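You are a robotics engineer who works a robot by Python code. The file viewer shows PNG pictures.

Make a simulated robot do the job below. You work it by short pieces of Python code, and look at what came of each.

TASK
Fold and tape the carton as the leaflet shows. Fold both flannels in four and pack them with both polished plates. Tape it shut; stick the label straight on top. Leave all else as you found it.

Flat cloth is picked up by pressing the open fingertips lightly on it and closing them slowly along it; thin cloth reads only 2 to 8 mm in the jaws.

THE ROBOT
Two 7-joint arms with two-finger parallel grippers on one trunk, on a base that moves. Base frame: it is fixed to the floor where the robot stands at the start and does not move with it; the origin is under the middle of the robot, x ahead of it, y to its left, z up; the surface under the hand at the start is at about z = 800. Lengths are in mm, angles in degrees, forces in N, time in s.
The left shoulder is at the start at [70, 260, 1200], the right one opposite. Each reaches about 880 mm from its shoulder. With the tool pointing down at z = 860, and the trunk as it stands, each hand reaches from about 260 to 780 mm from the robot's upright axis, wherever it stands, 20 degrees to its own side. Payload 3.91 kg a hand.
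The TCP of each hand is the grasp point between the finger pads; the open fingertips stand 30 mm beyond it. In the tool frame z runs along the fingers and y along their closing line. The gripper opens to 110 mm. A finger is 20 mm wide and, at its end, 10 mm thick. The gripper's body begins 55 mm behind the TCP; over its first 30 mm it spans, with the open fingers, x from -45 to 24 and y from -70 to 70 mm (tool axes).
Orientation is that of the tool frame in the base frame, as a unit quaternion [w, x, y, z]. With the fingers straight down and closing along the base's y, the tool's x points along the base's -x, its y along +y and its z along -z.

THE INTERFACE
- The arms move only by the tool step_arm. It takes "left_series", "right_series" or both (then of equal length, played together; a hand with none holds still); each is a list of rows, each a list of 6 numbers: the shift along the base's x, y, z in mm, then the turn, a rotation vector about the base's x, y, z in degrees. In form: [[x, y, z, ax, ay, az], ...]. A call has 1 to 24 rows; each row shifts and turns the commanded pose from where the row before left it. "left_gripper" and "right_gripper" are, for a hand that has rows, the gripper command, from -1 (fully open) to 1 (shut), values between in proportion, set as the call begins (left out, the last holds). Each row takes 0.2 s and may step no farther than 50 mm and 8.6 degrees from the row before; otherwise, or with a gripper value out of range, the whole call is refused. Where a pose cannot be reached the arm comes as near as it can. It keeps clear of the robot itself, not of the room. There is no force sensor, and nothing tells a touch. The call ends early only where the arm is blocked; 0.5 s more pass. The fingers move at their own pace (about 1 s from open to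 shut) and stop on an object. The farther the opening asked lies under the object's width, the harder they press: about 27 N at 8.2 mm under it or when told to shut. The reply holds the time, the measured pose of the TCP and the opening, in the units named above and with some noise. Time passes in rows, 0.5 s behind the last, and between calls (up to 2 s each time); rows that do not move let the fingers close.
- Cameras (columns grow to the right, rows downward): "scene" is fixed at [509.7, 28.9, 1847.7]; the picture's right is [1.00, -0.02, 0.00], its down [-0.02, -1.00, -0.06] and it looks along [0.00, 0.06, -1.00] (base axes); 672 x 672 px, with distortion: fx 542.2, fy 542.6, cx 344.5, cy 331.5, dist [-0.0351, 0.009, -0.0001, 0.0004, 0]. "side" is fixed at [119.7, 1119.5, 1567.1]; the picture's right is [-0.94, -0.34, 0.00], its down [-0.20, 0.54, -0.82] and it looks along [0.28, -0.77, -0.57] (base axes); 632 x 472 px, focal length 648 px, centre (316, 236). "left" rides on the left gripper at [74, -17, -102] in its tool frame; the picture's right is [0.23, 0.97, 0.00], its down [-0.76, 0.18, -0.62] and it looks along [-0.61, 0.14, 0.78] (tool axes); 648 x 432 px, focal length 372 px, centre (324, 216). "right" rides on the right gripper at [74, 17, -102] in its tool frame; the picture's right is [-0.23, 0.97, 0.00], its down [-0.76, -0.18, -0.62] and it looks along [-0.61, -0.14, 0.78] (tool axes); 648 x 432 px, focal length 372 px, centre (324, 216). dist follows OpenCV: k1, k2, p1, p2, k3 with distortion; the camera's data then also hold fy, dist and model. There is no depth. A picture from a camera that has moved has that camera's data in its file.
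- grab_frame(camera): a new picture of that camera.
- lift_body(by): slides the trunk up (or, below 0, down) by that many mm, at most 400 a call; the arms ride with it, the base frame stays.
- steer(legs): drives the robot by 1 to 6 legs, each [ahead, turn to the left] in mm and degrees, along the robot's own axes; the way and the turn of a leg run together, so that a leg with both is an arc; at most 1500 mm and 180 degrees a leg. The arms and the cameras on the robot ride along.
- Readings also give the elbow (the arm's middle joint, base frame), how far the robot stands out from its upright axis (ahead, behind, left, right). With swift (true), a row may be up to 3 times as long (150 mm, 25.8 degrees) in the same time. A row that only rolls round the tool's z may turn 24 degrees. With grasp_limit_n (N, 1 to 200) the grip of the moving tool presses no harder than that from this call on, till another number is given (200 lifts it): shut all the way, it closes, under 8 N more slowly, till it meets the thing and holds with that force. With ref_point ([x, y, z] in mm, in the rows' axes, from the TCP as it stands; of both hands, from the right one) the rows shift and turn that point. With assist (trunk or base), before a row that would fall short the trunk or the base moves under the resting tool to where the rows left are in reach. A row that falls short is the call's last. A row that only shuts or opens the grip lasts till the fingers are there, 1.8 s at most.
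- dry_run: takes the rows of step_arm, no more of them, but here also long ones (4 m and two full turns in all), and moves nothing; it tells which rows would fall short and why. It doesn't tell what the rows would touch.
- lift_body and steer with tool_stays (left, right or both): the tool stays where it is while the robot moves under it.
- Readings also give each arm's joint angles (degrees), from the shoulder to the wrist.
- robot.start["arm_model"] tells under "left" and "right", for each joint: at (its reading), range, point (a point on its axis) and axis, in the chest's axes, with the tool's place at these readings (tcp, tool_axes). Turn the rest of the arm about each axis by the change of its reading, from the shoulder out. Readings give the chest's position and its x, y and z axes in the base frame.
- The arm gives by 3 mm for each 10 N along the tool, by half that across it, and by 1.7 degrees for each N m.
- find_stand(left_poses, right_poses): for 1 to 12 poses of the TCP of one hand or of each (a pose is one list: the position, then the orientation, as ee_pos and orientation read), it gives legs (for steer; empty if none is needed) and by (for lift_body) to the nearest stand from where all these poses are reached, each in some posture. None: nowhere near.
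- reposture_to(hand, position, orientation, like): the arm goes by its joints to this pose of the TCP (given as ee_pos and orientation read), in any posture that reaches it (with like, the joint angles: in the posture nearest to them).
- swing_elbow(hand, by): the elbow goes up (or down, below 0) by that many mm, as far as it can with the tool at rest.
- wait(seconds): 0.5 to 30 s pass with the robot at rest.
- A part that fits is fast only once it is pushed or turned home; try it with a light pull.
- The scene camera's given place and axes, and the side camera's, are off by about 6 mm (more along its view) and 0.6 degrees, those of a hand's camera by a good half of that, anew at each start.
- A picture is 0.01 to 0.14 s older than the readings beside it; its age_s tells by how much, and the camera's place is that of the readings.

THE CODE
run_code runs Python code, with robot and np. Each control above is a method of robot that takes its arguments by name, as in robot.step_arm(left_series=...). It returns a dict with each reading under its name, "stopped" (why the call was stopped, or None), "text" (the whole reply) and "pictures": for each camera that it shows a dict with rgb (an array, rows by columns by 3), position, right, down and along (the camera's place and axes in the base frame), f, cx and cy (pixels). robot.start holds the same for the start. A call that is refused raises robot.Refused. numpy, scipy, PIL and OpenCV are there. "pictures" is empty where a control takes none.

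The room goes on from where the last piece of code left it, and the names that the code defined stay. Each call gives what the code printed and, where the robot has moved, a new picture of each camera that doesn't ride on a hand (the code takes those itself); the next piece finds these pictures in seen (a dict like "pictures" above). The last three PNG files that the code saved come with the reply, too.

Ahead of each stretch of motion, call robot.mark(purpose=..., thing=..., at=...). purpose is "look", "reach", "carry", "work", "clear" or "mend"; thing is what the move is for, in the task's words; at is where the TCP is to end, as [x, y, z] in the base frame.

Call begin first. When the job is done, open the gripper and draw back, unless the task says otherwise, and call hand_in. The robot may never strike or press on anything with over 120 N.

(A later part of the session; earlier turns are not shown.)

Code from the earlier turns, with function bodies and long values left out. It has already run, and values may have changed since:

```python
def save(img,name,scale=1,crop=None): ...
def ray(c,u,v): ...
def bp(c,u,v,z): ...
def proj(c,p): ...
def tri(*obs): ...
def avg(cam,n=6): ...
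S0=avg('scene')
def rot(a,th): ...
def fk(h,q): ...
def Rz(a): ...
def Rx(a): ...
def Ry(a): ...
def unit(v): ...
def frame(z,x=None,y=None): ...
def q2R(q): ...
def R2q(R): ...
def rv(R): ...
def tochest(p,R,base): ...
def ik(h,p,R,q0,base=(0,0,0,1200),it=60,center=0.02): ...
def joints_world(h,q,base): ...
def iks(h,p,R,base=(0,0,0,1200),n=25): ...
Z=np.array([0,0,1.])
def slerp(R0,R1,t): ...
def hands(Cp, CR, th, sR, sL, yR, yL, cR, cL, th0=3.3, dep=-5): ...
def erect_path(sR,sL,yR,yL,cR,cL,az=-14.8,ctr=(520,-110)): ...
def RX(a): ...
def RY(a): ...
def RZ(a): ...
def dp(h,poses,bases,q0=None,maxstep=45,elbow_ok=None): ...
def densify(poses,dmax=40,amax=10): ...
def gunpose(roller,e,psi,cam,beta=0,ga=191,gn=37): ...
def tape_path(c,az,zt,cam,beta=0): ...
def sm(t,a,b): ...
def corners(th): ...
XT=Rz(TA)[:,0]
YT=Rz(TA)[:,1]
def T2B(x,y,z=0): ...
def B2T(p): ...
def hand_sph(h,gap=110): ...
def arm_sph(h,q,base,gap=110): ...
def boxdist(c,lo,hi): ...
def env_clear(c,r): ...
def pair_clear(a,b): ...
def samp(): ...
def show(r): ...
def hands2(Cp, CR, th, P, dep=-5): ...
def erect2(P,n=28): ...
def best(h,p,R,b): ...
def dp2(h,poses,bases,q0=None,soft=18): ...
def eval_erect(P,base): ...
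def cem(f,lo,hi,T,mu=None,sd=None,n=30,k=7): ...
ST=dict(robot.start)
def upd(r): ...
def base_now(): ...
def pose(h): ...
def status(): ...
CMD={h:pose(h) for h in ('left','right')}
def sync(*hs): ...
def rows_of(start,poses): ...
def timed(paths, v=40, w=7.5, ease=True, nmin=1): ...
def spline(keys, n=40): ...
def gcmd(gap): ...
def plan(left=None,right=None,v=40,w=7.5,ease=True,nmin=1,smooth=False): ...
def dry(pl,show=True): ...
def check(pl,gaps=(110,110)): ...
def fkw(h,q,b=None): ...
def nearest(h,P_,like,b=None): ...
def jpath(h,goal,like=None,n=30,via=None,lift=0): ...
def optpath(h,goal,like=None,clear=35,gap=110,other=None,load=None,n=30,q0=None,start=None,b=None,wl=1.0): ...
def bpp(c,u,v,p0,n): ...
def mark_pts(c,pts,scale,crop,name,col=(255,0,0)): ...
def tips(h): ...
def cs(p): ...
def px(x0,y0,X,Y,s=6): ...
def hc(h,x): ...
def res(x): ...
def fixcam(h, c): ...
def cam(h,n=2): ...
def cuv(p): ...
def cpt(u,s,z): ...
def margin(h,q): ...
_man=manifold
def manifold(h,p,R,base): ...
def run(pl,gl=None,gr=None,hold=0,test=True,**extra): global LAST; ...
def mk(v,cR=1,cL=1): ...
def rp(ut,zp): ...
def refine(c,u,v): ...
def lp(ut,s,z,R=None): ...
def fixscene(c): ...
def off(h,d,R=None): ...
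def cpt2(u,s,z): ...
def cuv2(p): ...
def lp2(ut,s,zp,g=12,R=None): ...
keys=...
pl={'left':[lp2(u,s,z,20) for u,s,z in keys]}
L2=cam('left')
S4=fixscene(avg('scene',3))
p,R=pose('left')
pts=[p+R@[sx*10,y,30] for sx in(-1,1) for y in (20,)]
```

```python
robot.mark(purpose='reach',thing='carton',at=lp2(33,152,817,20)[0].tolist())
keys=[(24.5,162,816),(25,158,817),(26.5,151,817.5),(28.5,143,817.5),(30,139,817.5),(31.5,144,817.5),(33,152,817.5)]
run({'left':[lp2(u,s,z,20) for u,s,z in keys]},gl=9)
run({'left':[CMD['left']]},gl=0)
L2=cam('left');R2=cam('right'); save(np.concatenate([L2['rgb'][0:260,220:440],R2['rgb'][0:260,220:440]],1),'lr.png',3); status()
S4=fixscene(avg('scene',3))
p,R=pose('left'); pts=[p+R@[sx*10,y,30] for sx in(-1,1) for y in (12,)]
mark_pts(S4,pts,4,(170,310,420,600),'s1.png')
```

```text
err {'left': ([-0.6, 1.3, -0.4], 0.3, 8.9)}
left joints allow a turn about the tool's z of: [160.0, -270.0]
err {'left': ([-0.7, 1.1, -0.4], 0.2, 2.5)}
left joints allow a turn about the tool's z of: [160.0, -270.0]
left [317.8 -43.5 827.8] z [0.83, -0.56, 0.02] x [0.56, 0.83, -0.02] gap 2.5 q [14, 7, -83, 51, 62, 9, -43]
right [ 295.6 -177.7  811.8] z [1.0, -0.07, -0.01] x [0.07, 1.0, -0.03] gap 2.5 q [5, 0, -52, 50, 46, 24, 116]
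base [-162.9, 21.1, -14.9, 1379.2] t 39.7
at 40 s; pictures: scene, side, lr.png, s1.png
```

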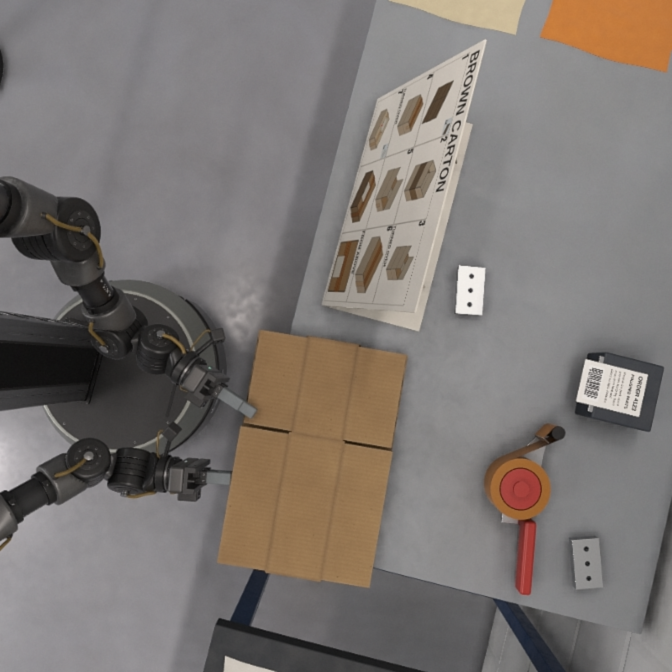

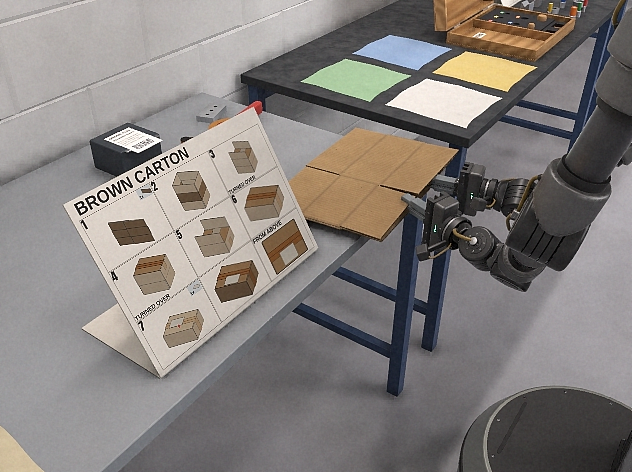

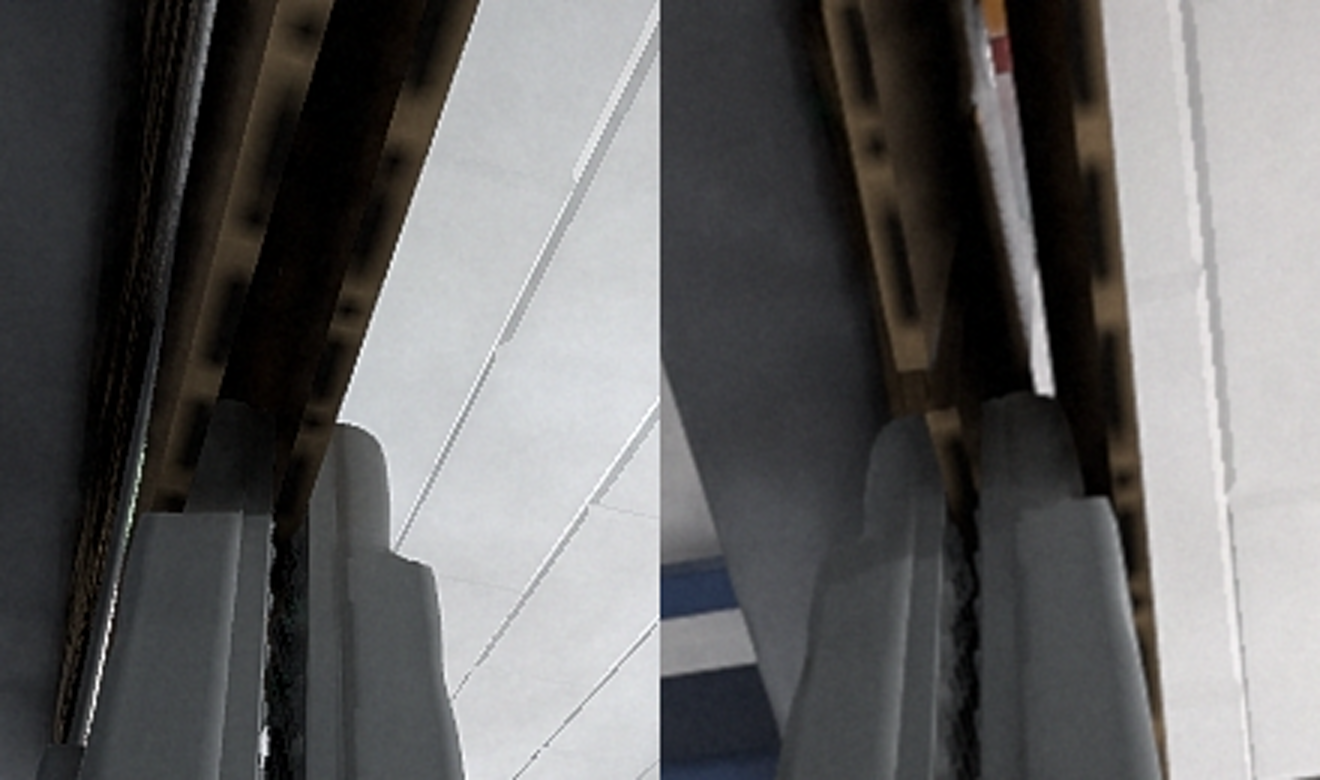

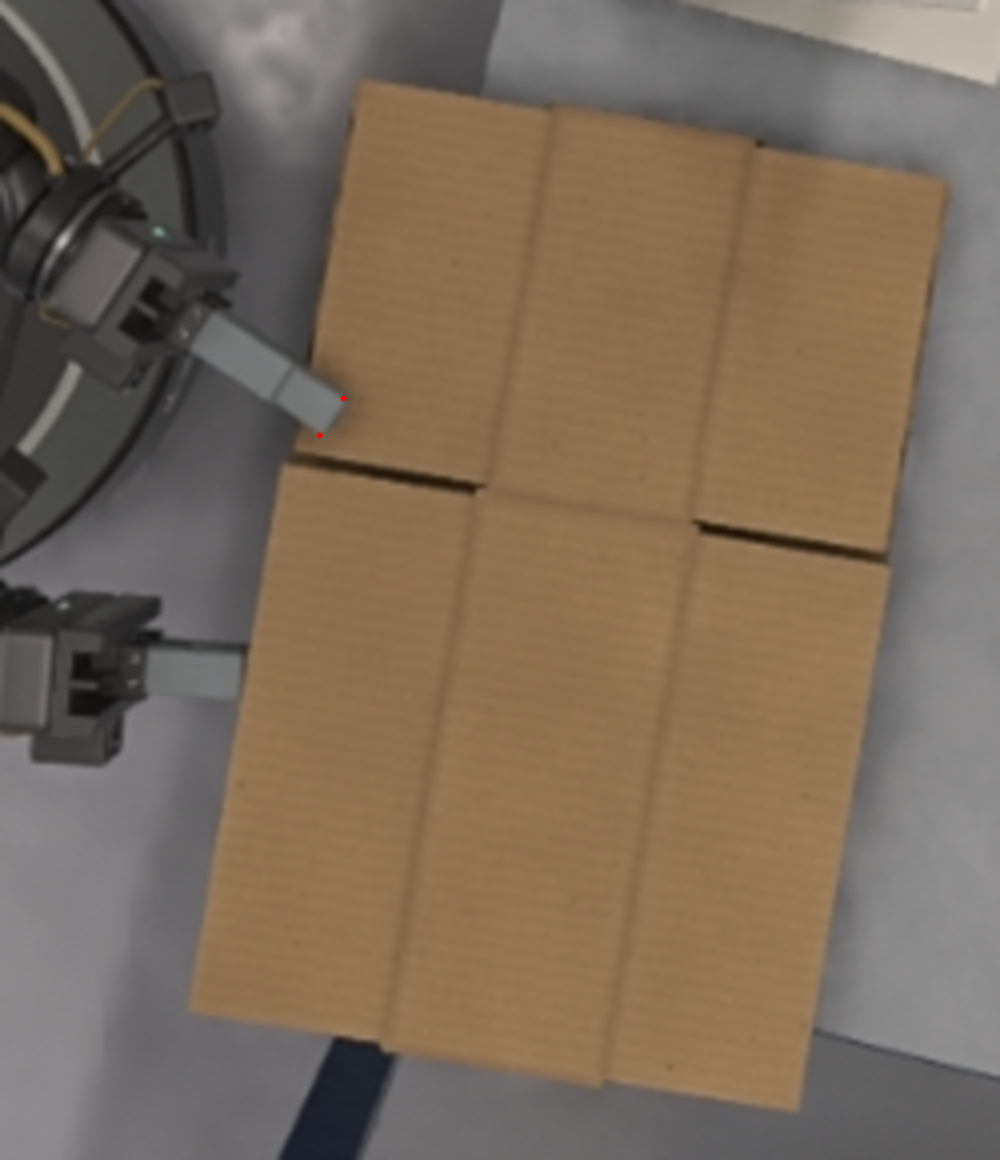

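```python
W_=180.;L_=262.
a=bp(S4,*px(170,310,358,80,4),822); a2=bp(S4,*px(170,310,948,180,4),808); b=bp(S4,*px(170,310,190,1008,4),826); b2=bp(S4,*px(170,310,798,1110,4),815)
print(a,a2,b,b2,np.degrees(np.arctan2(*(a2-a)[[1,0]])),np.degrees(np.arctan2(*(b2-b)[[1,0]])),np.degrees(np.arctan2(*(a2-b2)[[1,0]]))-90)
CA3=-10.2; C3=Rz(CA3); 
O3=np.r_[(a-C3[:,0]*3.5+C3[:,1]*2.5)[:2],810.]   # left fold hinge at the long flaps' edge
sync()
TH0=3.6
def wall_frames(Cp,CR,th):
    Rw=CR@Rx(-th); return (Cp,Rw),(Cp+CR@[0,-L_,0],Rw)
(oL,RL),(oR,RR)=wall_frames(O3,C3,TH0)
GL=(RL.T@(CMD['left'][0]-oL),RL.T@CMD['left'][1]); GR=(RR.T@(CMD['right'][0]-oR),RR.T@CMD['right'][1])
print(GL[0],GR[0],np.round(GL[1],2).tolist(),np.round(GR[1],2).tolist())
```

```text
[353.   97.1 822. ] [633.4  45.6 808. ] [ 272.1 -332.2  826. ] [ 553.2 -386.7  815. ] -10.41870524394603 -10.981560529929085 -10.508327140019688
[  -6.3 -148.     8.5] [ -4.4 -21.2   0.5] [[0.4, -0.0, 0.92], [0.92, -0.03, -0.4], [0.03, 1.0, -0.01]] [[-0.1, 0.01, 0.99], [0.99, -0.03, 0.11], [0.04, 1.0, -0.0]]
at 40 s; pictures: none, as the robot has not moved
```

```python
CA3=-10.5;TH0=4.5; C3=Rz(CA3)@Rx(2.6); O3[2]=822.5
(oL,RL),(oR,RR)=wall_frames(O3,C3,TH0)
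GL=(RL.T@(CMD['left'][0]-oL),RL.T@CMD['left'][1]); GR=(RR.T@(CMD['right'][0]-oR),RR.T@CMD['right'][1])
print(GL[0],GR[0],np.round(GL[1],2).tolist(),np.round(GR[1],2).tolist())
def hands3(Cp,CR,th):
    (oL,RL),(oR,RR)=wall_frames(Cp,CR,th)
    return (oL+RL@GL[0],RL@GL[1]),(oR+RR@GR[0],RR@GR[1])
def erect2(P,n=28):
    az=P['az']; c0=O3+C3@corners(TH0).mean(0); out=[];fr=[]
    for t in np.linspace(0,1,n):
        th=TH0+(90-TH0)*sm(t,0,P['topen'])
        roll=2.6+(P['roll']-2.6)*sm(t,0.0,P['troll']); pit=90*sm(t,P['tp0'],P['tp1'])
        yaw=P['ymid']*sm(t,0.05,0.5)+(az-(CA3+90-P['roll'])-P['ymid'])*sm(t,P['ty0'],1)
        CR=Rz(CA3+yaw)@Ry(pit)@Rx(roll)
        cs=corners(th); cm=cs.mean(0); low=((cs-cm)@CR.T)[:,2].min()
        s_=sm(t,0.05,1); c=np.r_[c0[:2]*(1-s_)+np.array([P['cx'],P['cy']])*s_+np.array([P['bx'],P['by']])*np.sin(np.pi*s_),810.6-low+8*sm(t,0,0.2)]
        Cp=c-CR@cm; fr.append((Cp,CR,th)); out.append(hands3(Cp,CR,th))
    for th in (105,120,135):
        CR2=CR@Rx((th-90)*P['ob'])
        cm=corners(th).mean(0); Cp=c-CR2@cm; fr.append((Cp,CR2,th)); out.append(hands3(Cp,CR2,th))
    return out,fr
def eval_erect(P,base):
    PP,fr=erect2(P,24); Qs={};tot=0
    for k,h in enumerate(('left','right')):
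        Q,c=dp2(h,[x[k] for x in PP],base,q0=ST[h+'_joint angles']); Qs[h]=Q;tot+=c
    if Qs['left'] is None or Qs['right'] is None: return tot+2e4,None
    mn=1e9;ml=1e9
    for i in range(len(PP)):
        a=arm_sph('left',Qs['left'][i],base,4);b=arm_sph('right',Qs['right'][i],base,4)
        if i>1: mn=min(mn,pair_clear(a,b))
        ea,eb=env_clear(*a),env_clear(*b); ml=min(ml,ea['leaflet'],eb['leaflet'],*( [ea['table']+25,eb['table']+25] if i>3 else []))
        Cp,CR,th=fr[i]; cs=corners(th)@CR.T+Cp; cs=np.concatenate([cs,(cs[::2]+cs[1::2])/2]); ml=min(ml,env_clear(cs,np.zeros(len(cs)))['leaflet'])
    tot+=min(1e4,max(0,35-mn)**2*20)+min(1e4,max(0,35-ml)**2*20)
    return tot,dict(Q=Qs,pair=mn,leaf=ml)
B=dict(az=(98,108),topen=(.3,.7),roll=(-20,20),troll=(.3,.9),tp0=(0.2,.6),tp1=(.7,1),ymid=(-20,30),ty0=(.3,.8),back=(0,100),bx=(-60,160),by=(-120,40),ob=(0,1))
def mk(v):
    P=dict(zip(B,v)); P['cx'],P['cy']=(np.array([501,-163])-XT[:2]*P['back']); return P,base_now()
lo_,hi_=np.array(list(B.values())).T
x=cem(lambda x:eval_erect(*mk(x))[0],lo_,hi_,50); P,b=mk(x); c,inf=eval_erect(P,b); show((c,P,b,inf))
print(np.round(np.c_[inf['Q']['left'],inf['Q']['right']]).astype(int)[::2])
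PP,fr=erect2(P,48); print(PP[0][0][0]-CMD['left'][0])
pl=plan([x[0] for x in PP[:48]],[x[1] for x in PP[:48]],v=25,w=5); print(len(pl['left'])); dry(pl)
```

```text
[  -5.5 -147.3    0.4] [ -2.9 -21.5   0.5] [[0.4, -0.0, 0.92], [0.92, -0.0, -0.4], [0.01, 1.0, 0.0]] [[-0.11, 0.01, 0.99], [0.99, -0.0, 0.11], [0.01, 1.0, -0.01]]
Traceback (most recent call last):
  File "code16", line 7, in dp2
    q,E=manifold(h,p,R,b)
        ~~~~~~~~^^^^^^^^^
  File "code30", line 9, in manifold
    q,E=_man(h,p,R,base); ok=q[:,1]>-7 if len(q) else np.zeros(0,bool); return q[ok],E[ok]
        ~~~~^^^^^^^^^^^^
  File "code8", line 26, in manifold
    A6,A7=np.meshgrid(G6,G7,indexing='ij'); f=ev(A6,A7)[0]
                                              ~~^^^^^^^
  File "code8", line 23, in ev
    q4=np.arccos(np.clip(cc,-1,1))+a1+a2
       ~~~~~~~~~~~~~~~~~~~~~~~~~~~~~~^~~
ValueError: operands could not be broadcast together with shapes (93,87) (3,)
at 40 s; pictures: none, as the robot has not moved
```

```python
import types
a1=np.arctan2(31.1,378.2);a2=np.arctan2(31.1,232);l1=np.hypot(31.1,378.2);l2=np.hypot(31.1,232)
_man=types.FunctionType(_man.__code__,dict(globals()))
x=cem(lambda x:eval_erect(*mk(x))[0],lo_,hi_,50); P,b=mk(x); c,inf=eval_erect(P,b); show((c,P,b,inf))
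print(np.round(np.c_[inf['Q']['left'],inf['Q']['right']]).astype(int)[::2])
PP,fr=erect2(P,48); print(PP[0][0][0]-CMD['left'][0])
pl=plan([x[0] for x in PP[:48]],[x[1] for x in PP[:48]],v=25,w=5); print(len(pl['left'])); dry(pl)
```

```text
14185 {'az': 100.56, 'topen': 0.54, 'roll': 19.61, 'troll': 0.6, 'tp0': 0.2, 'tp1': 0.99, 'ymid': 8.63, 'ty0': 0.44, 'back': 33.2, 'bx': 160.0, 'by': -78.92, 'ob': 0.84, 'cx': 468.9, 'cy': -154.52} [-163.   21.  -15. 1379.] (30, 32, [3, 7])
[[  15    7  -86   50   64    7  -41    6    0  -56   49   49   22  120]
 [  16    9  -88   54   67    5  -38    9    2  -64   49   55   16  120]
 [  17    9  -85   61   67    5  -33   15    6  -76   49   59    5  116]
 [  20    7  -80   66   68    2  -24   24   11  -87   52   56   -6  108]
 [  29    5  -78   74   69  -12  -16   37   21  -98   66   47  -23  100]
 [  40    3  -77   77   69  -34   -8   55   30 -107   81   26  -37  104]
 [  54    3  -78   76   63  -60    5   73   33 -110   89   -9  -38  124]
 [  59    2  -68   75   41  -78   19   88   31 -113   88  -34  -20  140]
 [  59    1  -55   75   25  -90   28   96   26 -115   80  -48    0  139]
 [  55    0  -45   77   20 -100   32  100   16 -120   69  -58   17  132]
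 [  49    0  -35   82   10 -108   40  101    6 -127   57  -65   30  123]
 [  46    1  -33   86   13 -111   40  100   -1 -133   48  -68   38  116]
 [  48    0  -31   79   13 -108   40  104    4 -131   63  -66   32  121]
 [  56   -3  -28   60   15  -99   40  107   11 -127   83  -64   24  128]]
[ 0. -0. -0.]
32
every row is in reach
at 40 s; pictures: scene, side
```

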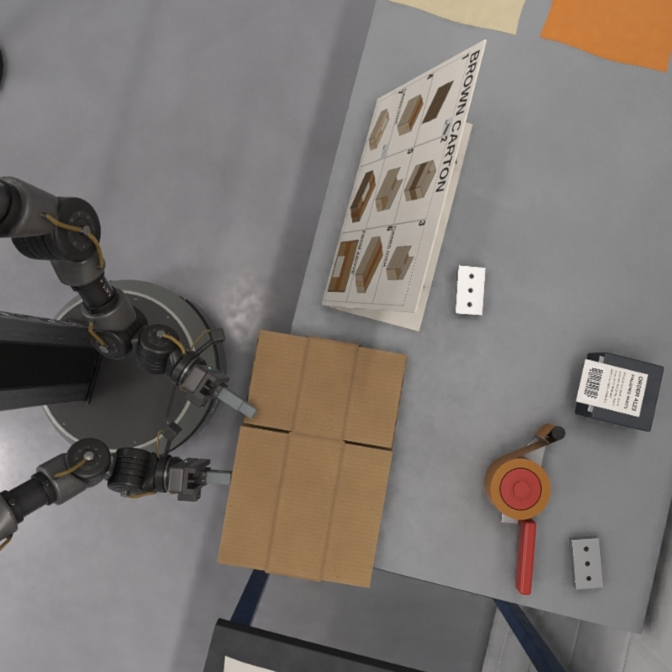

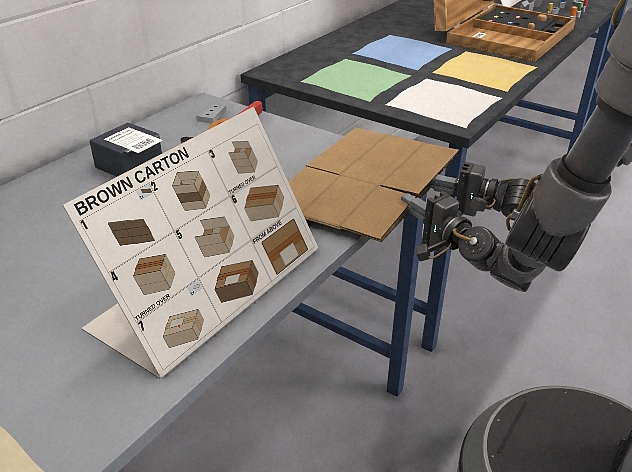

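```python
print([ (round(f[2]),np.round(B2T(corners(f[2])@f[1].T+f[0])[:,0].max())) for f in fr[::3]])
k1=[i for i,f in enumerate(fr) if f[2]>35][0]; print(k1,fr[k1][2])
robot.mark(purpose='work',thing='carton',at=PP[k1][0][0].tolist())
pl=plan([x[0] for x in PP[1:k1+1]],[x[1] for x in PP[1:k1+1]],v=12,w=3)
run(pl)
L2=cam('left');R2=cam('right'); save(np.concatenate([L2['rgb'],R2['rgb']],1),'lr.png',1); status()
```

```text
[(4, np.float64(628.0)), (8, np.float64(629.0)), (17, np.float64(641.0)), (29, np.float64(669.0)), (44, np.float64(707.0)), (59, np.float64(750.0)), (72, np.float64(792.0)), (83, np.float64(821.0)), (89, np.float64(833.0)), (90, np.float64(827.0)), (90, np.float64(803.0)), (90, np.float64(765.0)), (90, np.float64(722.0)), (90, np.float64(682.0)), (90, np.float64(651.0)), (90, np.float64(634.0)), (105, np.float64(601.0))]
11 38.594361542533896
err {'left': ([1.2, -0.9, 0.2], 0.6, 2.5), 'right': ([-1.4, 1.2, -0.6], 0.6, 2.7)}
left joints allow a turn about the tool's z of: [150.0, -240.0]
right joints allow a turn about the tool's z of: [120.0, -320.0]
left [365.5 -70.3 934. ] z [0.87, -0.45, 0.19] x [0.48, 0.75, -0.46] gap 2.5 q [17, 7, -76, 65, 64, 7, -30]
right [ 345.4 -217.6  831.6] z [1.0, -0.03, -0.08] x [-0.01, 0.87, -0.49] gap 2.7 q [14, 8, -62, 55, 45, 9, 96]
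base [-162.9, 20.7, -14.9, 1379.8] t 42.6
at 43 s; pictures: scene, side, lr.png
```

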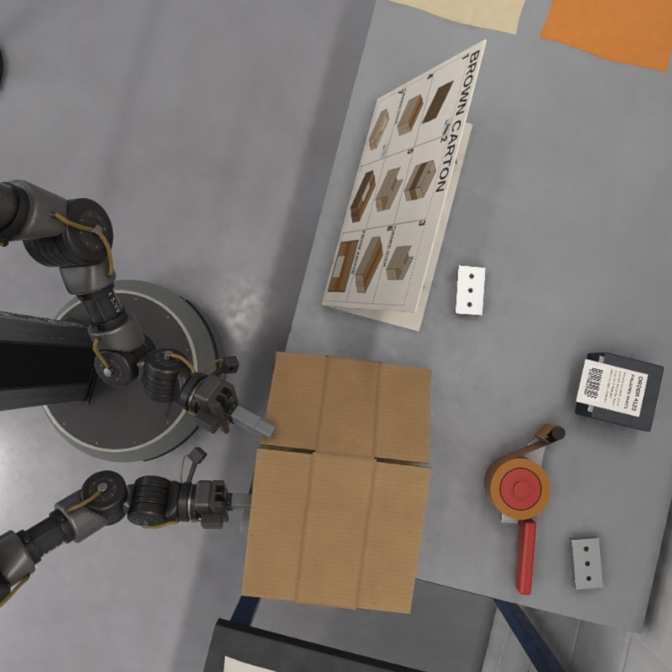

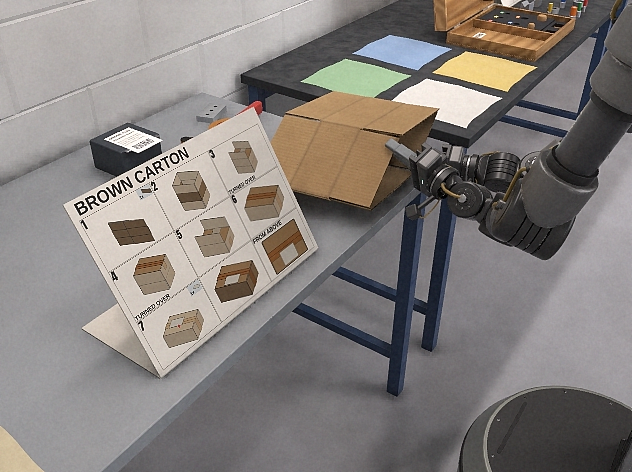

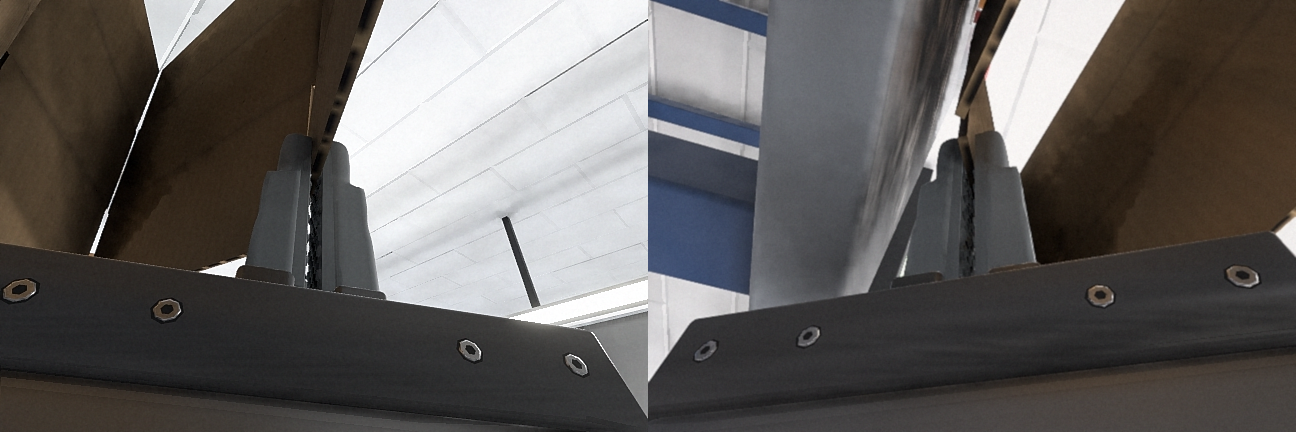

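```python
S0f=fixscene(S0)
g_roll=bp(S0f,520.2,488.5,858); g_rol=bp(S0f,558,432.6,858); g_h0=bp(S0f,530,521,848); g_h1=bp(S0f,525,594,848); print(g_roll,g_rol,g_h0,g_h1,B2T(g_roll))
def surf(Cp,CR,th,n=8):
    c=corners(th); pts=[]
    ring=[c[0],c[2],c[6],c[4],c[0]]
    for a_,b_ in zip(ring[:-1],ring[1:]):
        for t in np.linspace(0,1,n):
            for u in np.linspace(0,283,n): pts.append(a_+(b_-a_)*t+[u,0,0])
    return np.array(pts)@CR.T+Cp
def gun_clear(c,r):
    d1=np.hypot(np.maximum(np.linalg.norm(c[:,:2]-g_roll[:2],axis=1)-57,0),np.maximum(c[:,2]-865,0))
    hs=np.array([g_h0+(g_h1-g_h0)*t-Z*15 for t in np.linspace(0,1,6)]+[g_rol-Z*15])
    d2=np.linalg.norm(c[:,None]-hs[None],axis=-1).min(1)-25
    return (np.minimum(d1,d2)-r).min()
print([round(gun_clear(surf(*f),0)) for f in fr[::3]])
```

```text
[ 827.7 -200.4  858. ] [ 900.1 -101.6  858. ] [ 847.1 -261.6  848. ] [ 834.2 -391.9  848. ] [851.5  17.7 858. ]
[185, 184, 174, 152, 122, 92, 70, 63, 72, 105, 87, 77, 105, 147, 178, 195, 216]
at 43 s; pictures: none, as the robot has not moved
```

```python
robot.mark(purpose='work',thing='carton',at=PP[47][0][0].tolist())
pl=plan([x[0] for x in PP[k1+1:48]],[x[1] for x in PP[k1+1:48]],v=22,w=4.5)
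print(len(pl['left']))
run(pl)
L2=cam('left');R2=cam('right'); save(np.concatenate([L2['rgb'],R2['rgb']],1),'lr.png',1); status()
```

```text
30
NOT RUN: left hand would fall short: row 21 (row 21: the arm would meet the robot's body; short by 7.0 mm and 2.0 degrees; another posture of the arm reaches the last pose; with assist the robot looks for a place from which the rows are in reach)
left [365.5 -70.3 934. ] z [0.87, -0.45, 0.19] x [0.48, 0.75, -0.46] gap 2.5 q [17, 7, -76, 65, 64, 7, -30]
right [ 345.4 -217.6  831.6] z [1.0, -0.03, -0.08] x [-0.01, 0.87, -0.49] gap 2.7 q [14, 8, -62, 55, 45, 9, 96]
base [-162.9, 20.7, -14.9, 1379.8] t 42.6
at 43 s; pictures: scene, side, lr.png
```

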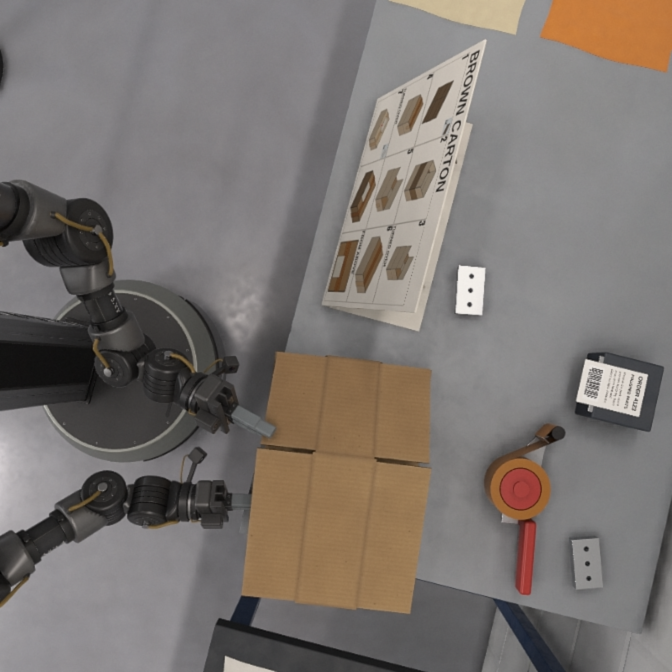

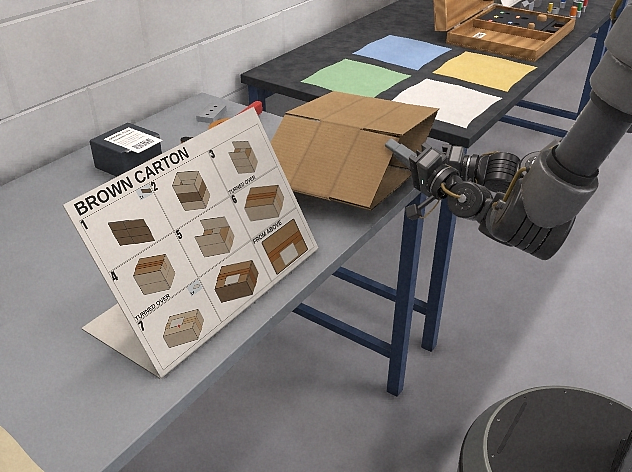

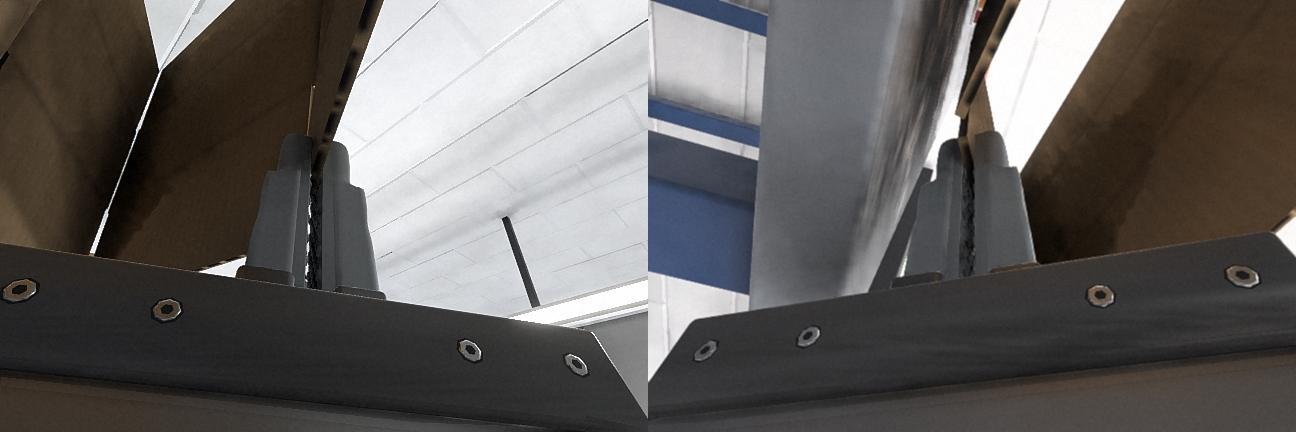

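```python
def variant(dy,dfin,dx=0):
    fs=[]
    for i,(Cp,CR,th) in enumerate(fr[k1:48]):
        t=i/(47-k1); fs.append((Cp+YT*(dy*np.sin(np.pi*t**1.5)+dfin*sm(t,0,0.8))+XT*dx*sm(t,0,1),CR,th))
    return fs
for dy,dfin,dx in [(20,0,0),(30,15,0),(40,15,20),(50,25,30)]:
    fs=variant(dy,dfin,dx); H_=[hands3(*f) for f in fs[1:]]
    pl=plan([x[0] for x in H_],[x[1] for x in H_],v=22,w=4.5)
    print((dy,dfin,dx),min(round(gun_clear(surf(*f),0)) for f in fs),min(round(env_clear(surf(*f),0)['leaflet']) for f in fs)); check(pl,(3,3)); dry(pl)
```

```text
(20, 0, 0) 62 91
n 30 {'pair': (63, 0), 'Ltable': (73, 0), 'Rtable': (3, 2)} {'left': (3, 8, [45, 1, -33, 86, 13, -112, 40]), 'right': (7, 11, [99, -2, -131, 45, -72, 38, 113])}
left hand would fall short: row 21 (row 21: the arm would meet the robot's body; short by 15.0 mm and 4.0 degrees; another posture of the arm reaches the last pose; with assist the robot looks for a place from which the rows are in reach)
(30, 15, 0) 60 91
n 30 {'pair': (63, 0), 'Ltable': (73, 0), 'Rtable': (3, 2)} {'left': (3, 8, [45, 3, -33, 87, 18, -112, 36]), 'right': (4, 11, [100, -4, -134, 45, -70, 40, 115])}
left hand would fall short: row 20 (row 20: the arm would meet the robot's body; short by 4.0 mm and 1.0 degrees; another posture of the arm reaches the last pose; with assist the robot looks for a place from which the rows are in reach)
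(40, 15, 20) 56 91
right infeasible
every row is in reach
(50, 25, 30) 49 82
right infeasible
every row is in reach
at 43 s; pictures: scene, side
```

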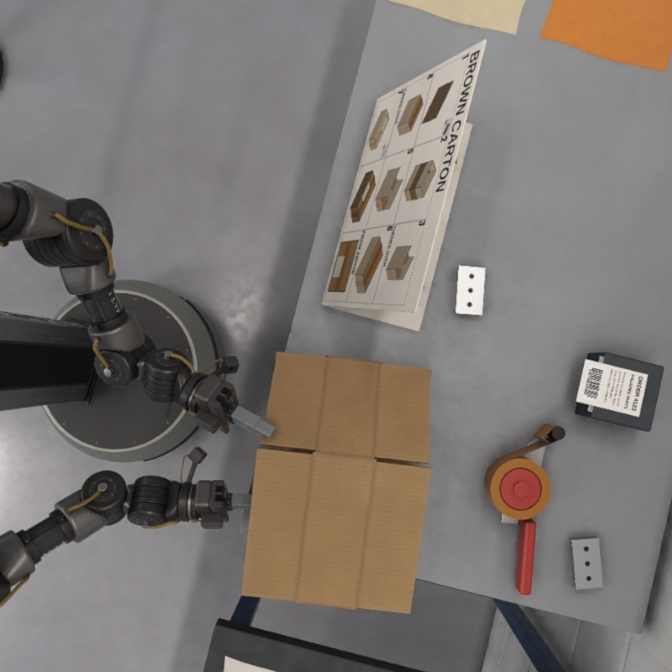

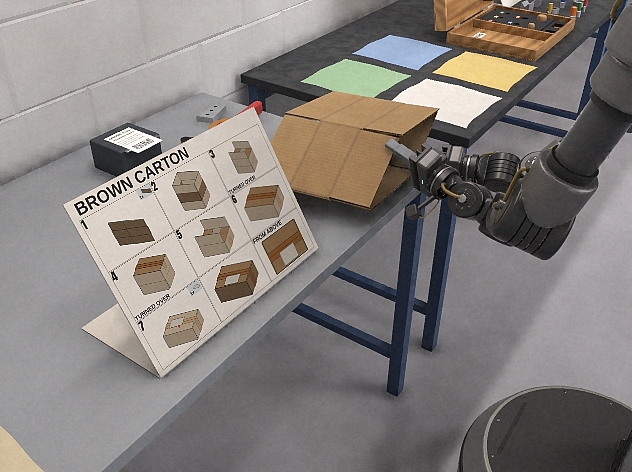

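```python
fs=variant(15,12,30); fs=[(Cp+Z*14*np.sin(np.pi*min(1,i/16.)**0.6),CR,th) for i,(Cp,CR,th) in enumerate(fs)]
H_=[hands3(*f) for f in fs[1:]]
pl=plan([x[0] for x in H_],[x[1] for x in H_],v=22,w=4.5)
print(min(round(gun_clear(surf(*f),0)) for f in fs))
robot.mark(purpose='work',thing='carton',at=H_[-1][0][0].tolist())
if run(pl):
    L2=cam('left');R2=cam('right'); save(np.concatenate([L2['rgb'],R2['rgb']],1),'lr.png',1); status()
```

```text
56
NOT RUN: right hand would fall short: row 24 (row 24: joint 3 at its end (1 is at the shoulder); short by 1.0 mm and 3.0 degrees; another posture of the arm reaches the last pose; with assist the robot looks for a place from which the rows are in reach)
at 43 s; pictures: scene, side
```

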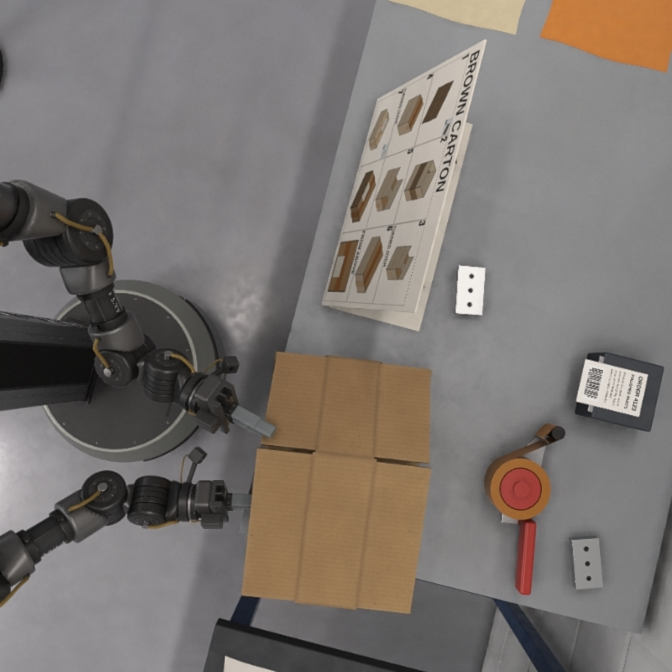

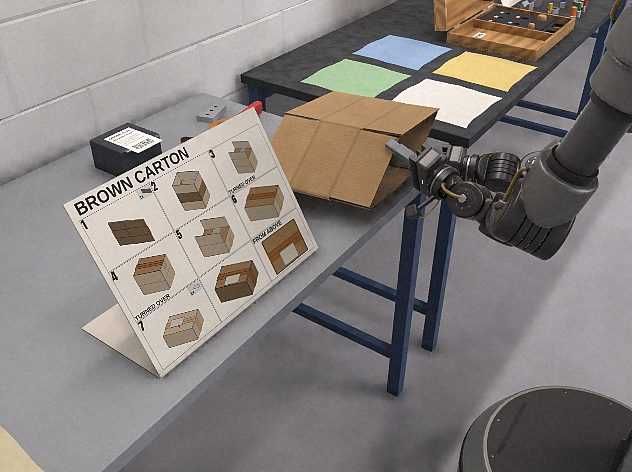

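```python
def variant2(dy,dfin,dx,daz,thf,ob):
    fs=[]
    for i,(Cp,CR,th) in enumerate(fr[k1:48]):
        t=i/(47-k1); c=Cp+CR@corners(th).mean(0)
        c=c+YT*(dy*np.sin(np.pi*t**1.5)+dfin*sm(t,0,0.8))+XT*dx*sm(t,0,1)+Z*14*np.sin(np.pi*min(1,i/16.)**0.6)
        d=(thf-90)*sm(t,0.6,1); CR2=Rz(daz*sm(t,0.3,1))@CR@Rx(d*ob); th2=th+d
        fs.append((c-CR2@corners(th2).mean(0),CR2,th2))
    return fs
for v in [(10,10,25,-6,90,0),(10,10,25,-6,115,0.5),(10,10,25,0,115,0.8),(10,10,30,-3,115,0.8),(0,5,30,-10,90,0)]:
    fs=variant2(*v); H_=[hands3(*f) for f in fs[1:]]
    pl=plan([x[0] for x in H_],[x[1] for x in H_],v=22,w=4.5)
    print(v,min(round(gun_clear(surf(*f),0)) for f in fs),min(round(env_clear(surf(*f),0)['leaflet']) for f in fs)); check(pl,(3,3)); dry(pl)
```

```text
(10, 10, 25, -6, 90, 0) 58 91
n 30 {'pair': (62, 0), 'Ltable': (75, 0), 'Rtable': (11, 2)} {'left': (9, 7, [48, -1, -30, 77, 21, -105, 24]), 'right': (2, 11, [101, -6, -144, 46, -59, 48, 128])}
every row is in reach
(10, 10, 25, -6, 115, 0.5) 58 91
n 31 {'pair': (62, 0), 'Ltable': (75, 0), 'Rtable': (11, 2)} {'left': (9, 8, [53, -1, -32, 67, 25, -103, 32]), 'right': (13, 11, [101, 2, -128, 54, -71, 32, 110])}
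every row is in reach
(10, 10, 25, 0, 115, 0.8) 58 91
n 31 {'pair': (62, 0), 'Ltable': (75, 0), 'Rtable': (11, 2)} {'left': (9, 8, [53, -1, -29, 67, 17, -102, 36]), 'right': (14, 12, [101, 2, -129, 56, -70, 32, 114])}
every row is in reach
(10, 10, 30, -3, 115, 0.8) 56 91
n 31 {'pair': (62, 0), 'Ltable': (75, 0), 'Rtable': (11, 2)} {'left': (7, 8, [54, -2, -24, 64, 7, -99, 40]), 'right': (15, 10, [102, 3, -129, 58, -69, 32, 118])}
every row is in reach
(0, 5, 30, -10, 90, 0) 57 91
n 29 {'pair': (62, 0), 'Ltable': (75, 0), 'Rtable': (11, 2)} {'left': (6, 10, [49, -3, -25, 73, 13, -101, 24]), 'right': (4, 11, [101, -4, -139, 46, -64, 45, 128])}
every row is in reach
at 43 s; pictures: scene, side
```

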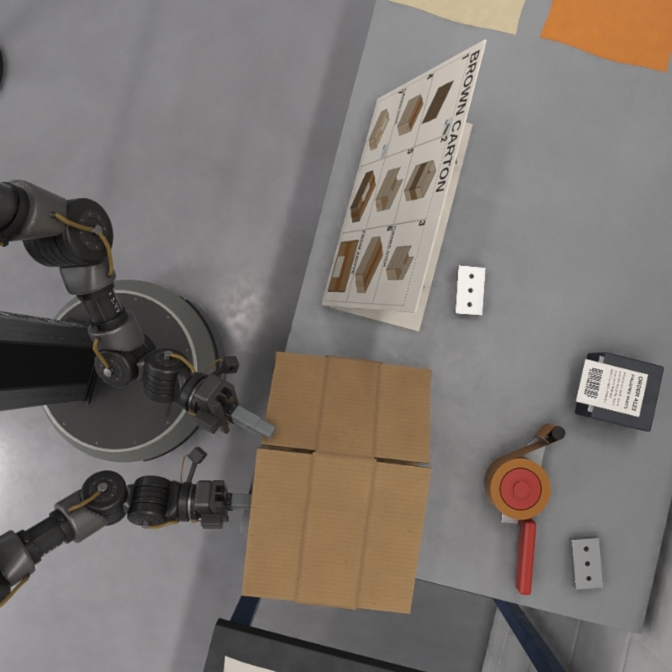

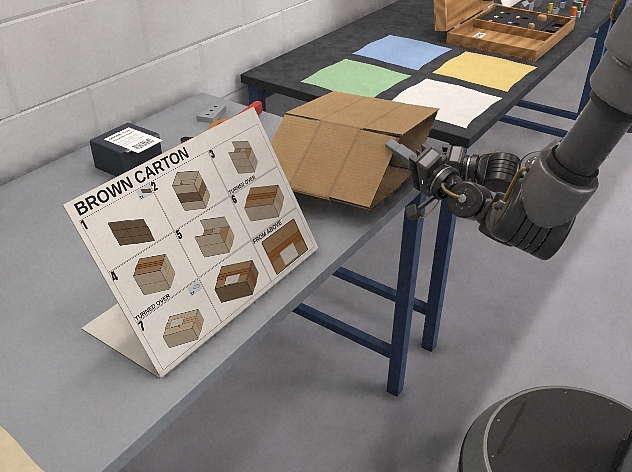

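```python
fs=variant2(10,10,25,0,115,0.8); H_=[hands3(*f) for f in fs[1:]]
pl=plan([x[0] for x in H_],[x[1] for x in H_],v=22,w=4.5)
robot.mark(purpose='work',thing='carton',at=H_[-1][0][0].tolist())
if run(pl):
    L2=cam('left');R2=cam('right'); save(np.concatenate([L2['rgb'],R2['rgb']],1),'lr.png',1); status()
```

```text
err {'left': ([0.7, -1.3, -0.3], 0.4, 2.5), 'right': ([-1.0, 1.7, -0.3], 0.9, 2.7)}
left joints allow a turn about the tool's z of: [350.0, -30.0]
right joints allow a turn about the tool's z of: [160.0, -330.0]
err {'left': ([0.2, -2.1, -0.1], 0.5, 2.5), 'right': ([-2.6, 1.0, -2.0], 0.8, 2.7)}
left joints allow a turn about the tool's z of: [10.0, -200.0]
right joints allow a turn about the tool's z of: [70.0, -300.0]
left [ 572.4   -8.4 1107. ] z [0.39, 0.11, -0.92] x [-0.88, -0.24, -0.4] gap 2.5 q [60, -6, -39, 51, 72, -100, -10]
right [ 405.4 -297.4 1102.5] z [-0.12, -0.04, -0.99] x [-0.96, -0.27, 0.12] gap 2.7 q [96, 3, -114, 48, -83, 22, 104]
base [-163.6, 20.1, -14.9, 1375.9] t 49.9
at 50 s; pictures: scene, side, lr.png
```

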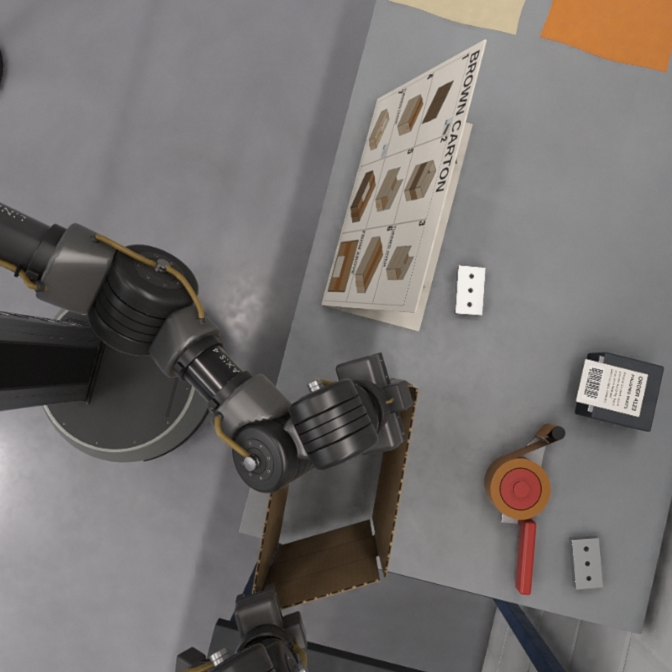

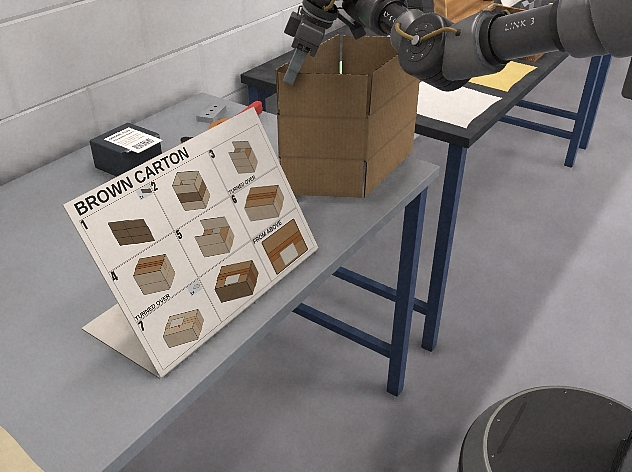

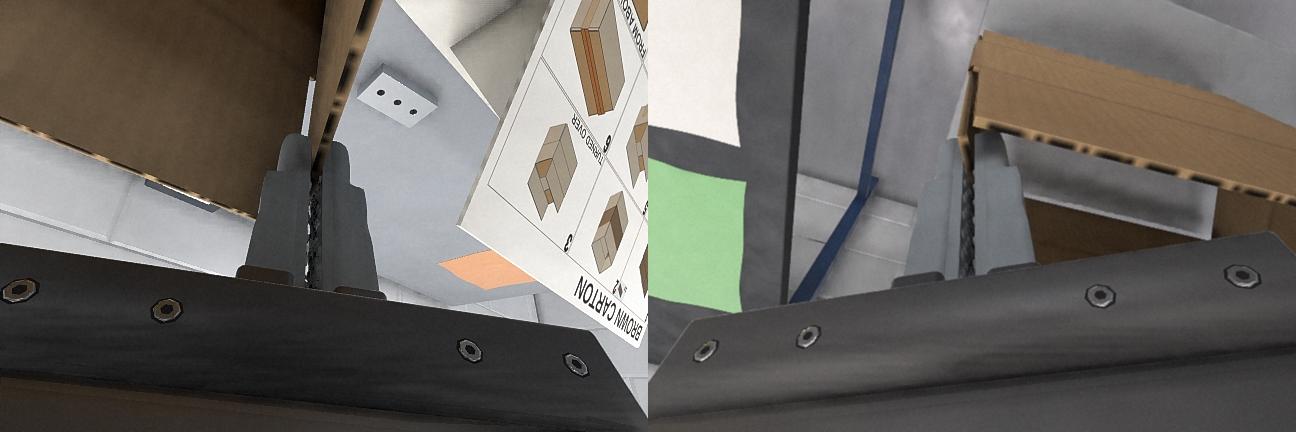

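```python
Cp,CR,th=fs[-1]; cc=Cp+CR@corners(th).mean(0); print(cc,B2T(cc),np.degrees(np.arctan2(CR[1,1],CR[0,1])))
def stand_pose(c,az,th):
    CR=Rz(az-90)@Ry(90); return (np.asarray(c)-CR@corners(th).mean(0),CR,th)
b0=base_now()
for h in ('left','right'):
    q,E=manifold(h,*CMD[h],b0); i=np.argsort(E[:,2]); print(h,'now',ST[h+'_elbow']); print(np.round(np.c_[q,E][i][::max(1,len(q)//10)]).astype(int))
for fwd in (60,120):
  b1=(b0[0]+XT[0]*fwd,b0[1]+XT[1]*fwd,b0[2],b0[3])
  for az in (100,115):
    H2=hands3(*stand_pose(T2B(535,-25,943),az,90))
    for k,h in enumerate(('left','right')):
        q,E=manifold(h,*H2[k],b1); i=np.argsort(E[:,2]); print(fwd,az,h,H2[k][0]); print(np.round(np.c_[q,E][i][::max(1,len(q)//4)]).astype(int))
```

```text
[ 495.6 -151.2  960.1] [517.8 -19.6 960.1] 80.55500747066165
left now [280.0, 108.0, 1210.0]
[[  52   -1  -24   68    1 -102   48  271  151 1168]
 [  53   -1  -27   68   12 -102   40  272  151 1170]
 [  54   -1  -32   66   28 -103   28  275  148 1175]
 [  56   -2  -36   63   43 -103   16  278  141 1183]
 [  57   -4   -8   59  -54 -102   90  283  139 1194]
 [  60   -6  -39   52   70 -101   -8  280  113 1207]
 [  62   -4   -7   50  -74 -100  109  298  138 1224]
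 [  66   -2  -14   43  -84  -92  123  312  143 1252]
 [  88    5  -91   45  -80  -22  159  337  155 1365]
 [  92    4 -103   48  -76  -12  165  336  153 1384]
 [  97    3 -117   52  -70   -2  172  333  146 1407]]
right now [205.0, -338.0, 1406.0]
[[  97    3 -114   49  -83   22  104  204 -340 1407]
 [  97    3 -115   49  -82   22  104  204 -340 1408]
 [  98    3 -118   51  -80   25  106  203 -340 1414]
 [  99    3 -121   52  -77   27  108  203 -339 1419]
 [  99    3 -121   52  -77   28  108  203 -339 1420]
 [ 100    3 -125   54  -74   30  111  202 -338 1426]
 [ 101    2 -127   55  -72   31  112  202 -337 1430]
 [ 102    2 -128   56  -71   32  113  202 -337 1433]
 [ 103    2 -132   58  -67   35  116  201 -335 1441]
 [ 103    2 -132   58  -66   35  116  201 -335 1441]
 [ 105    1 -136   60  -62   38  120  200 -332 1449]
 [ 105    1 -137   60  -61   38  120  200 -331 1451]
 [ 106    0 -141   62  -56   40  124  199 -327 1459]
 [ 106    0 -141   62  -55   40  124  199 -327 1459]
 [ 108   -1 -146   64  -50   42  128  198 -322 1467]
 [ 108   -1 -146   64  -49   42  129  198 -321 1469]]
60 100 left [ 544.5  -21.5 1090. ]
[[  39   -4  -16   90  -22 -112   60  273  136 1104]
 [  41    2  -30   90    7 -112   44  289  164 1110]
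 [  48    7  -48   88   42 -114   24  317  183 1136]
 [ 104    6 -127   84  -62   -5 -167  391  155 1452]]
60 100 right [ 466.  -301.3 1087.4]
[[  94    2 -112   47  -83   20  110  265 -349 1392]
 [  98    2 -122   52  -75   28  115  264 -348 1409]
 [ 100    1 -129   56  -68   32  121  263 -345 1423]
 [ 103    0 -138   60  -58   38  128  261 -340 1441]]
60 115 left [ 507.2  -17.5 1090. ]
[[  96    7 -109   85  -83  -13 -152  398  158 1407]
 [ 101    5 -118   87  -76   -7 -149  393  148 1433]
 [ 106    2 -127   88  -67   -2 -146  384  133 1459]
 [ 110   -2 -137   90  -57    2 -141  369  112 1486]]
60 115 right [ 503.9 -308.1 1087.4]
[]
120 100 left [ 544.5  -21.5 1090. ]
[[  97   13 -109   97  -80  -18 -160  462  179 1411]
 [ 100   11 -115   98  -75  -15 -159  459  172 1429]
 [ 105    9 -123   99  -67  -11 -156  452  158 1458]
 [ 110    4 -133  101  -57   -7 -152  439  136 1488]
 [ 114    1 -140  101  -50   -5 -150  426  116 1507]]
120 100 right [ 466.  -301.3 1087.4]
[[  95   12 -106   75  -82   12  127  303 -425 1401]
 [  99   11 -114   77  -75   18  131  303 -419 1422]
 [ 103    9 -123   79  -66   22  134  303 -410 1445]
 [ 108    7 -133   82  -56   28  140  302 -394 1470]
 [ 110    4 -140   83  -48   30  144  302 -381 1486]]
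120 115 left [ 507.2  -17.5 1090. ]
[[ 100    7 -115  102  -81  -11 -136  454  144 1432]
 [ 106    4 -123  103  -73   -7 -134  444  130 1462]
 [ 109    2 -130  104  -66   -5 -132  435  116 1484]
 [ 116   -5 -141  105  -53   -1 -128  411   85 1517]]
120 115 right [ 503.9 -308.1 1087.4]
[[  95    6 -110   60  -82   15  103  316 -388 1399]
 [  98    5 -116   62  -77   20  106  316 -385 1413]
 [ 101    4 -124   65  -71   25  110  315 -380 1428]
 [ 104    3 -132   68  -62   30  116  314 -371 1446]
 [ 106    1 -138   70  -55   33  120  314 -363 1459]]
at 50 s; pictures: none, as the robot has not moved
```

```python
az0=np.degrees(np.arctan2(CR[1,1],CR[0,1]))
for azf in (95,92,89):
    fs2=[stand_pose(cc+(np.r_[T2B(520,-22)[:2],942.5]-cc)*np.array([sm(t,0,1)]*2+[sm(t,0.4,1)]),az0+(azf-az0)*t,115-25*t) for t in np.linspace(0,1,12)]
    H_=[hands3(*f) for f in fs2]; print(H_[0][0][0]-CMD['left'][0])
    pl=plan([x[0] for x in H_[1:]],[x[1] for x in H_[1:]],v=10,w=3)
    if 'every row' in dry(pl)['text']: break
robot.mark(purpose='carry',thing='carton',at=H_[-1][0][0].tolist())
if run(pl):
    save(avg('side',2),'d1.png',4,(240,0,480,240)); status()
```

```text
[ 0. -0.  0.]
every row is in reach
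err {'left': ([0.9, -1.1, 0.8], 0.6, 2.5), 'right': ([-1.9, 2.1, -0.1], 0.9, 2.7)}
left joints allow a turn about the tool's z of: [20.0, -200.0]
right joints allow a turn about the tool's z of: [70.0, -300.0]
left [ 543.6  -19.3 1090.3] z [0.4, 0.04, -0.92] x [-0.91, -0.07, -0.4] gap 2.5 q [50, -1, -36, 72, 39, -103, 11]
right [ 438.3 -288.  1086.8] z [-0.12, -0.02, -0.99] x [-0.99, -0.08, 0.12] gap 2.7 q [94, -10, -140, 28, -74, 48, 111]
base [-163.4, 21.0, -14.9, 1378.2] t 52.3
at 52 s; pictures: scene, side, d1.png
```

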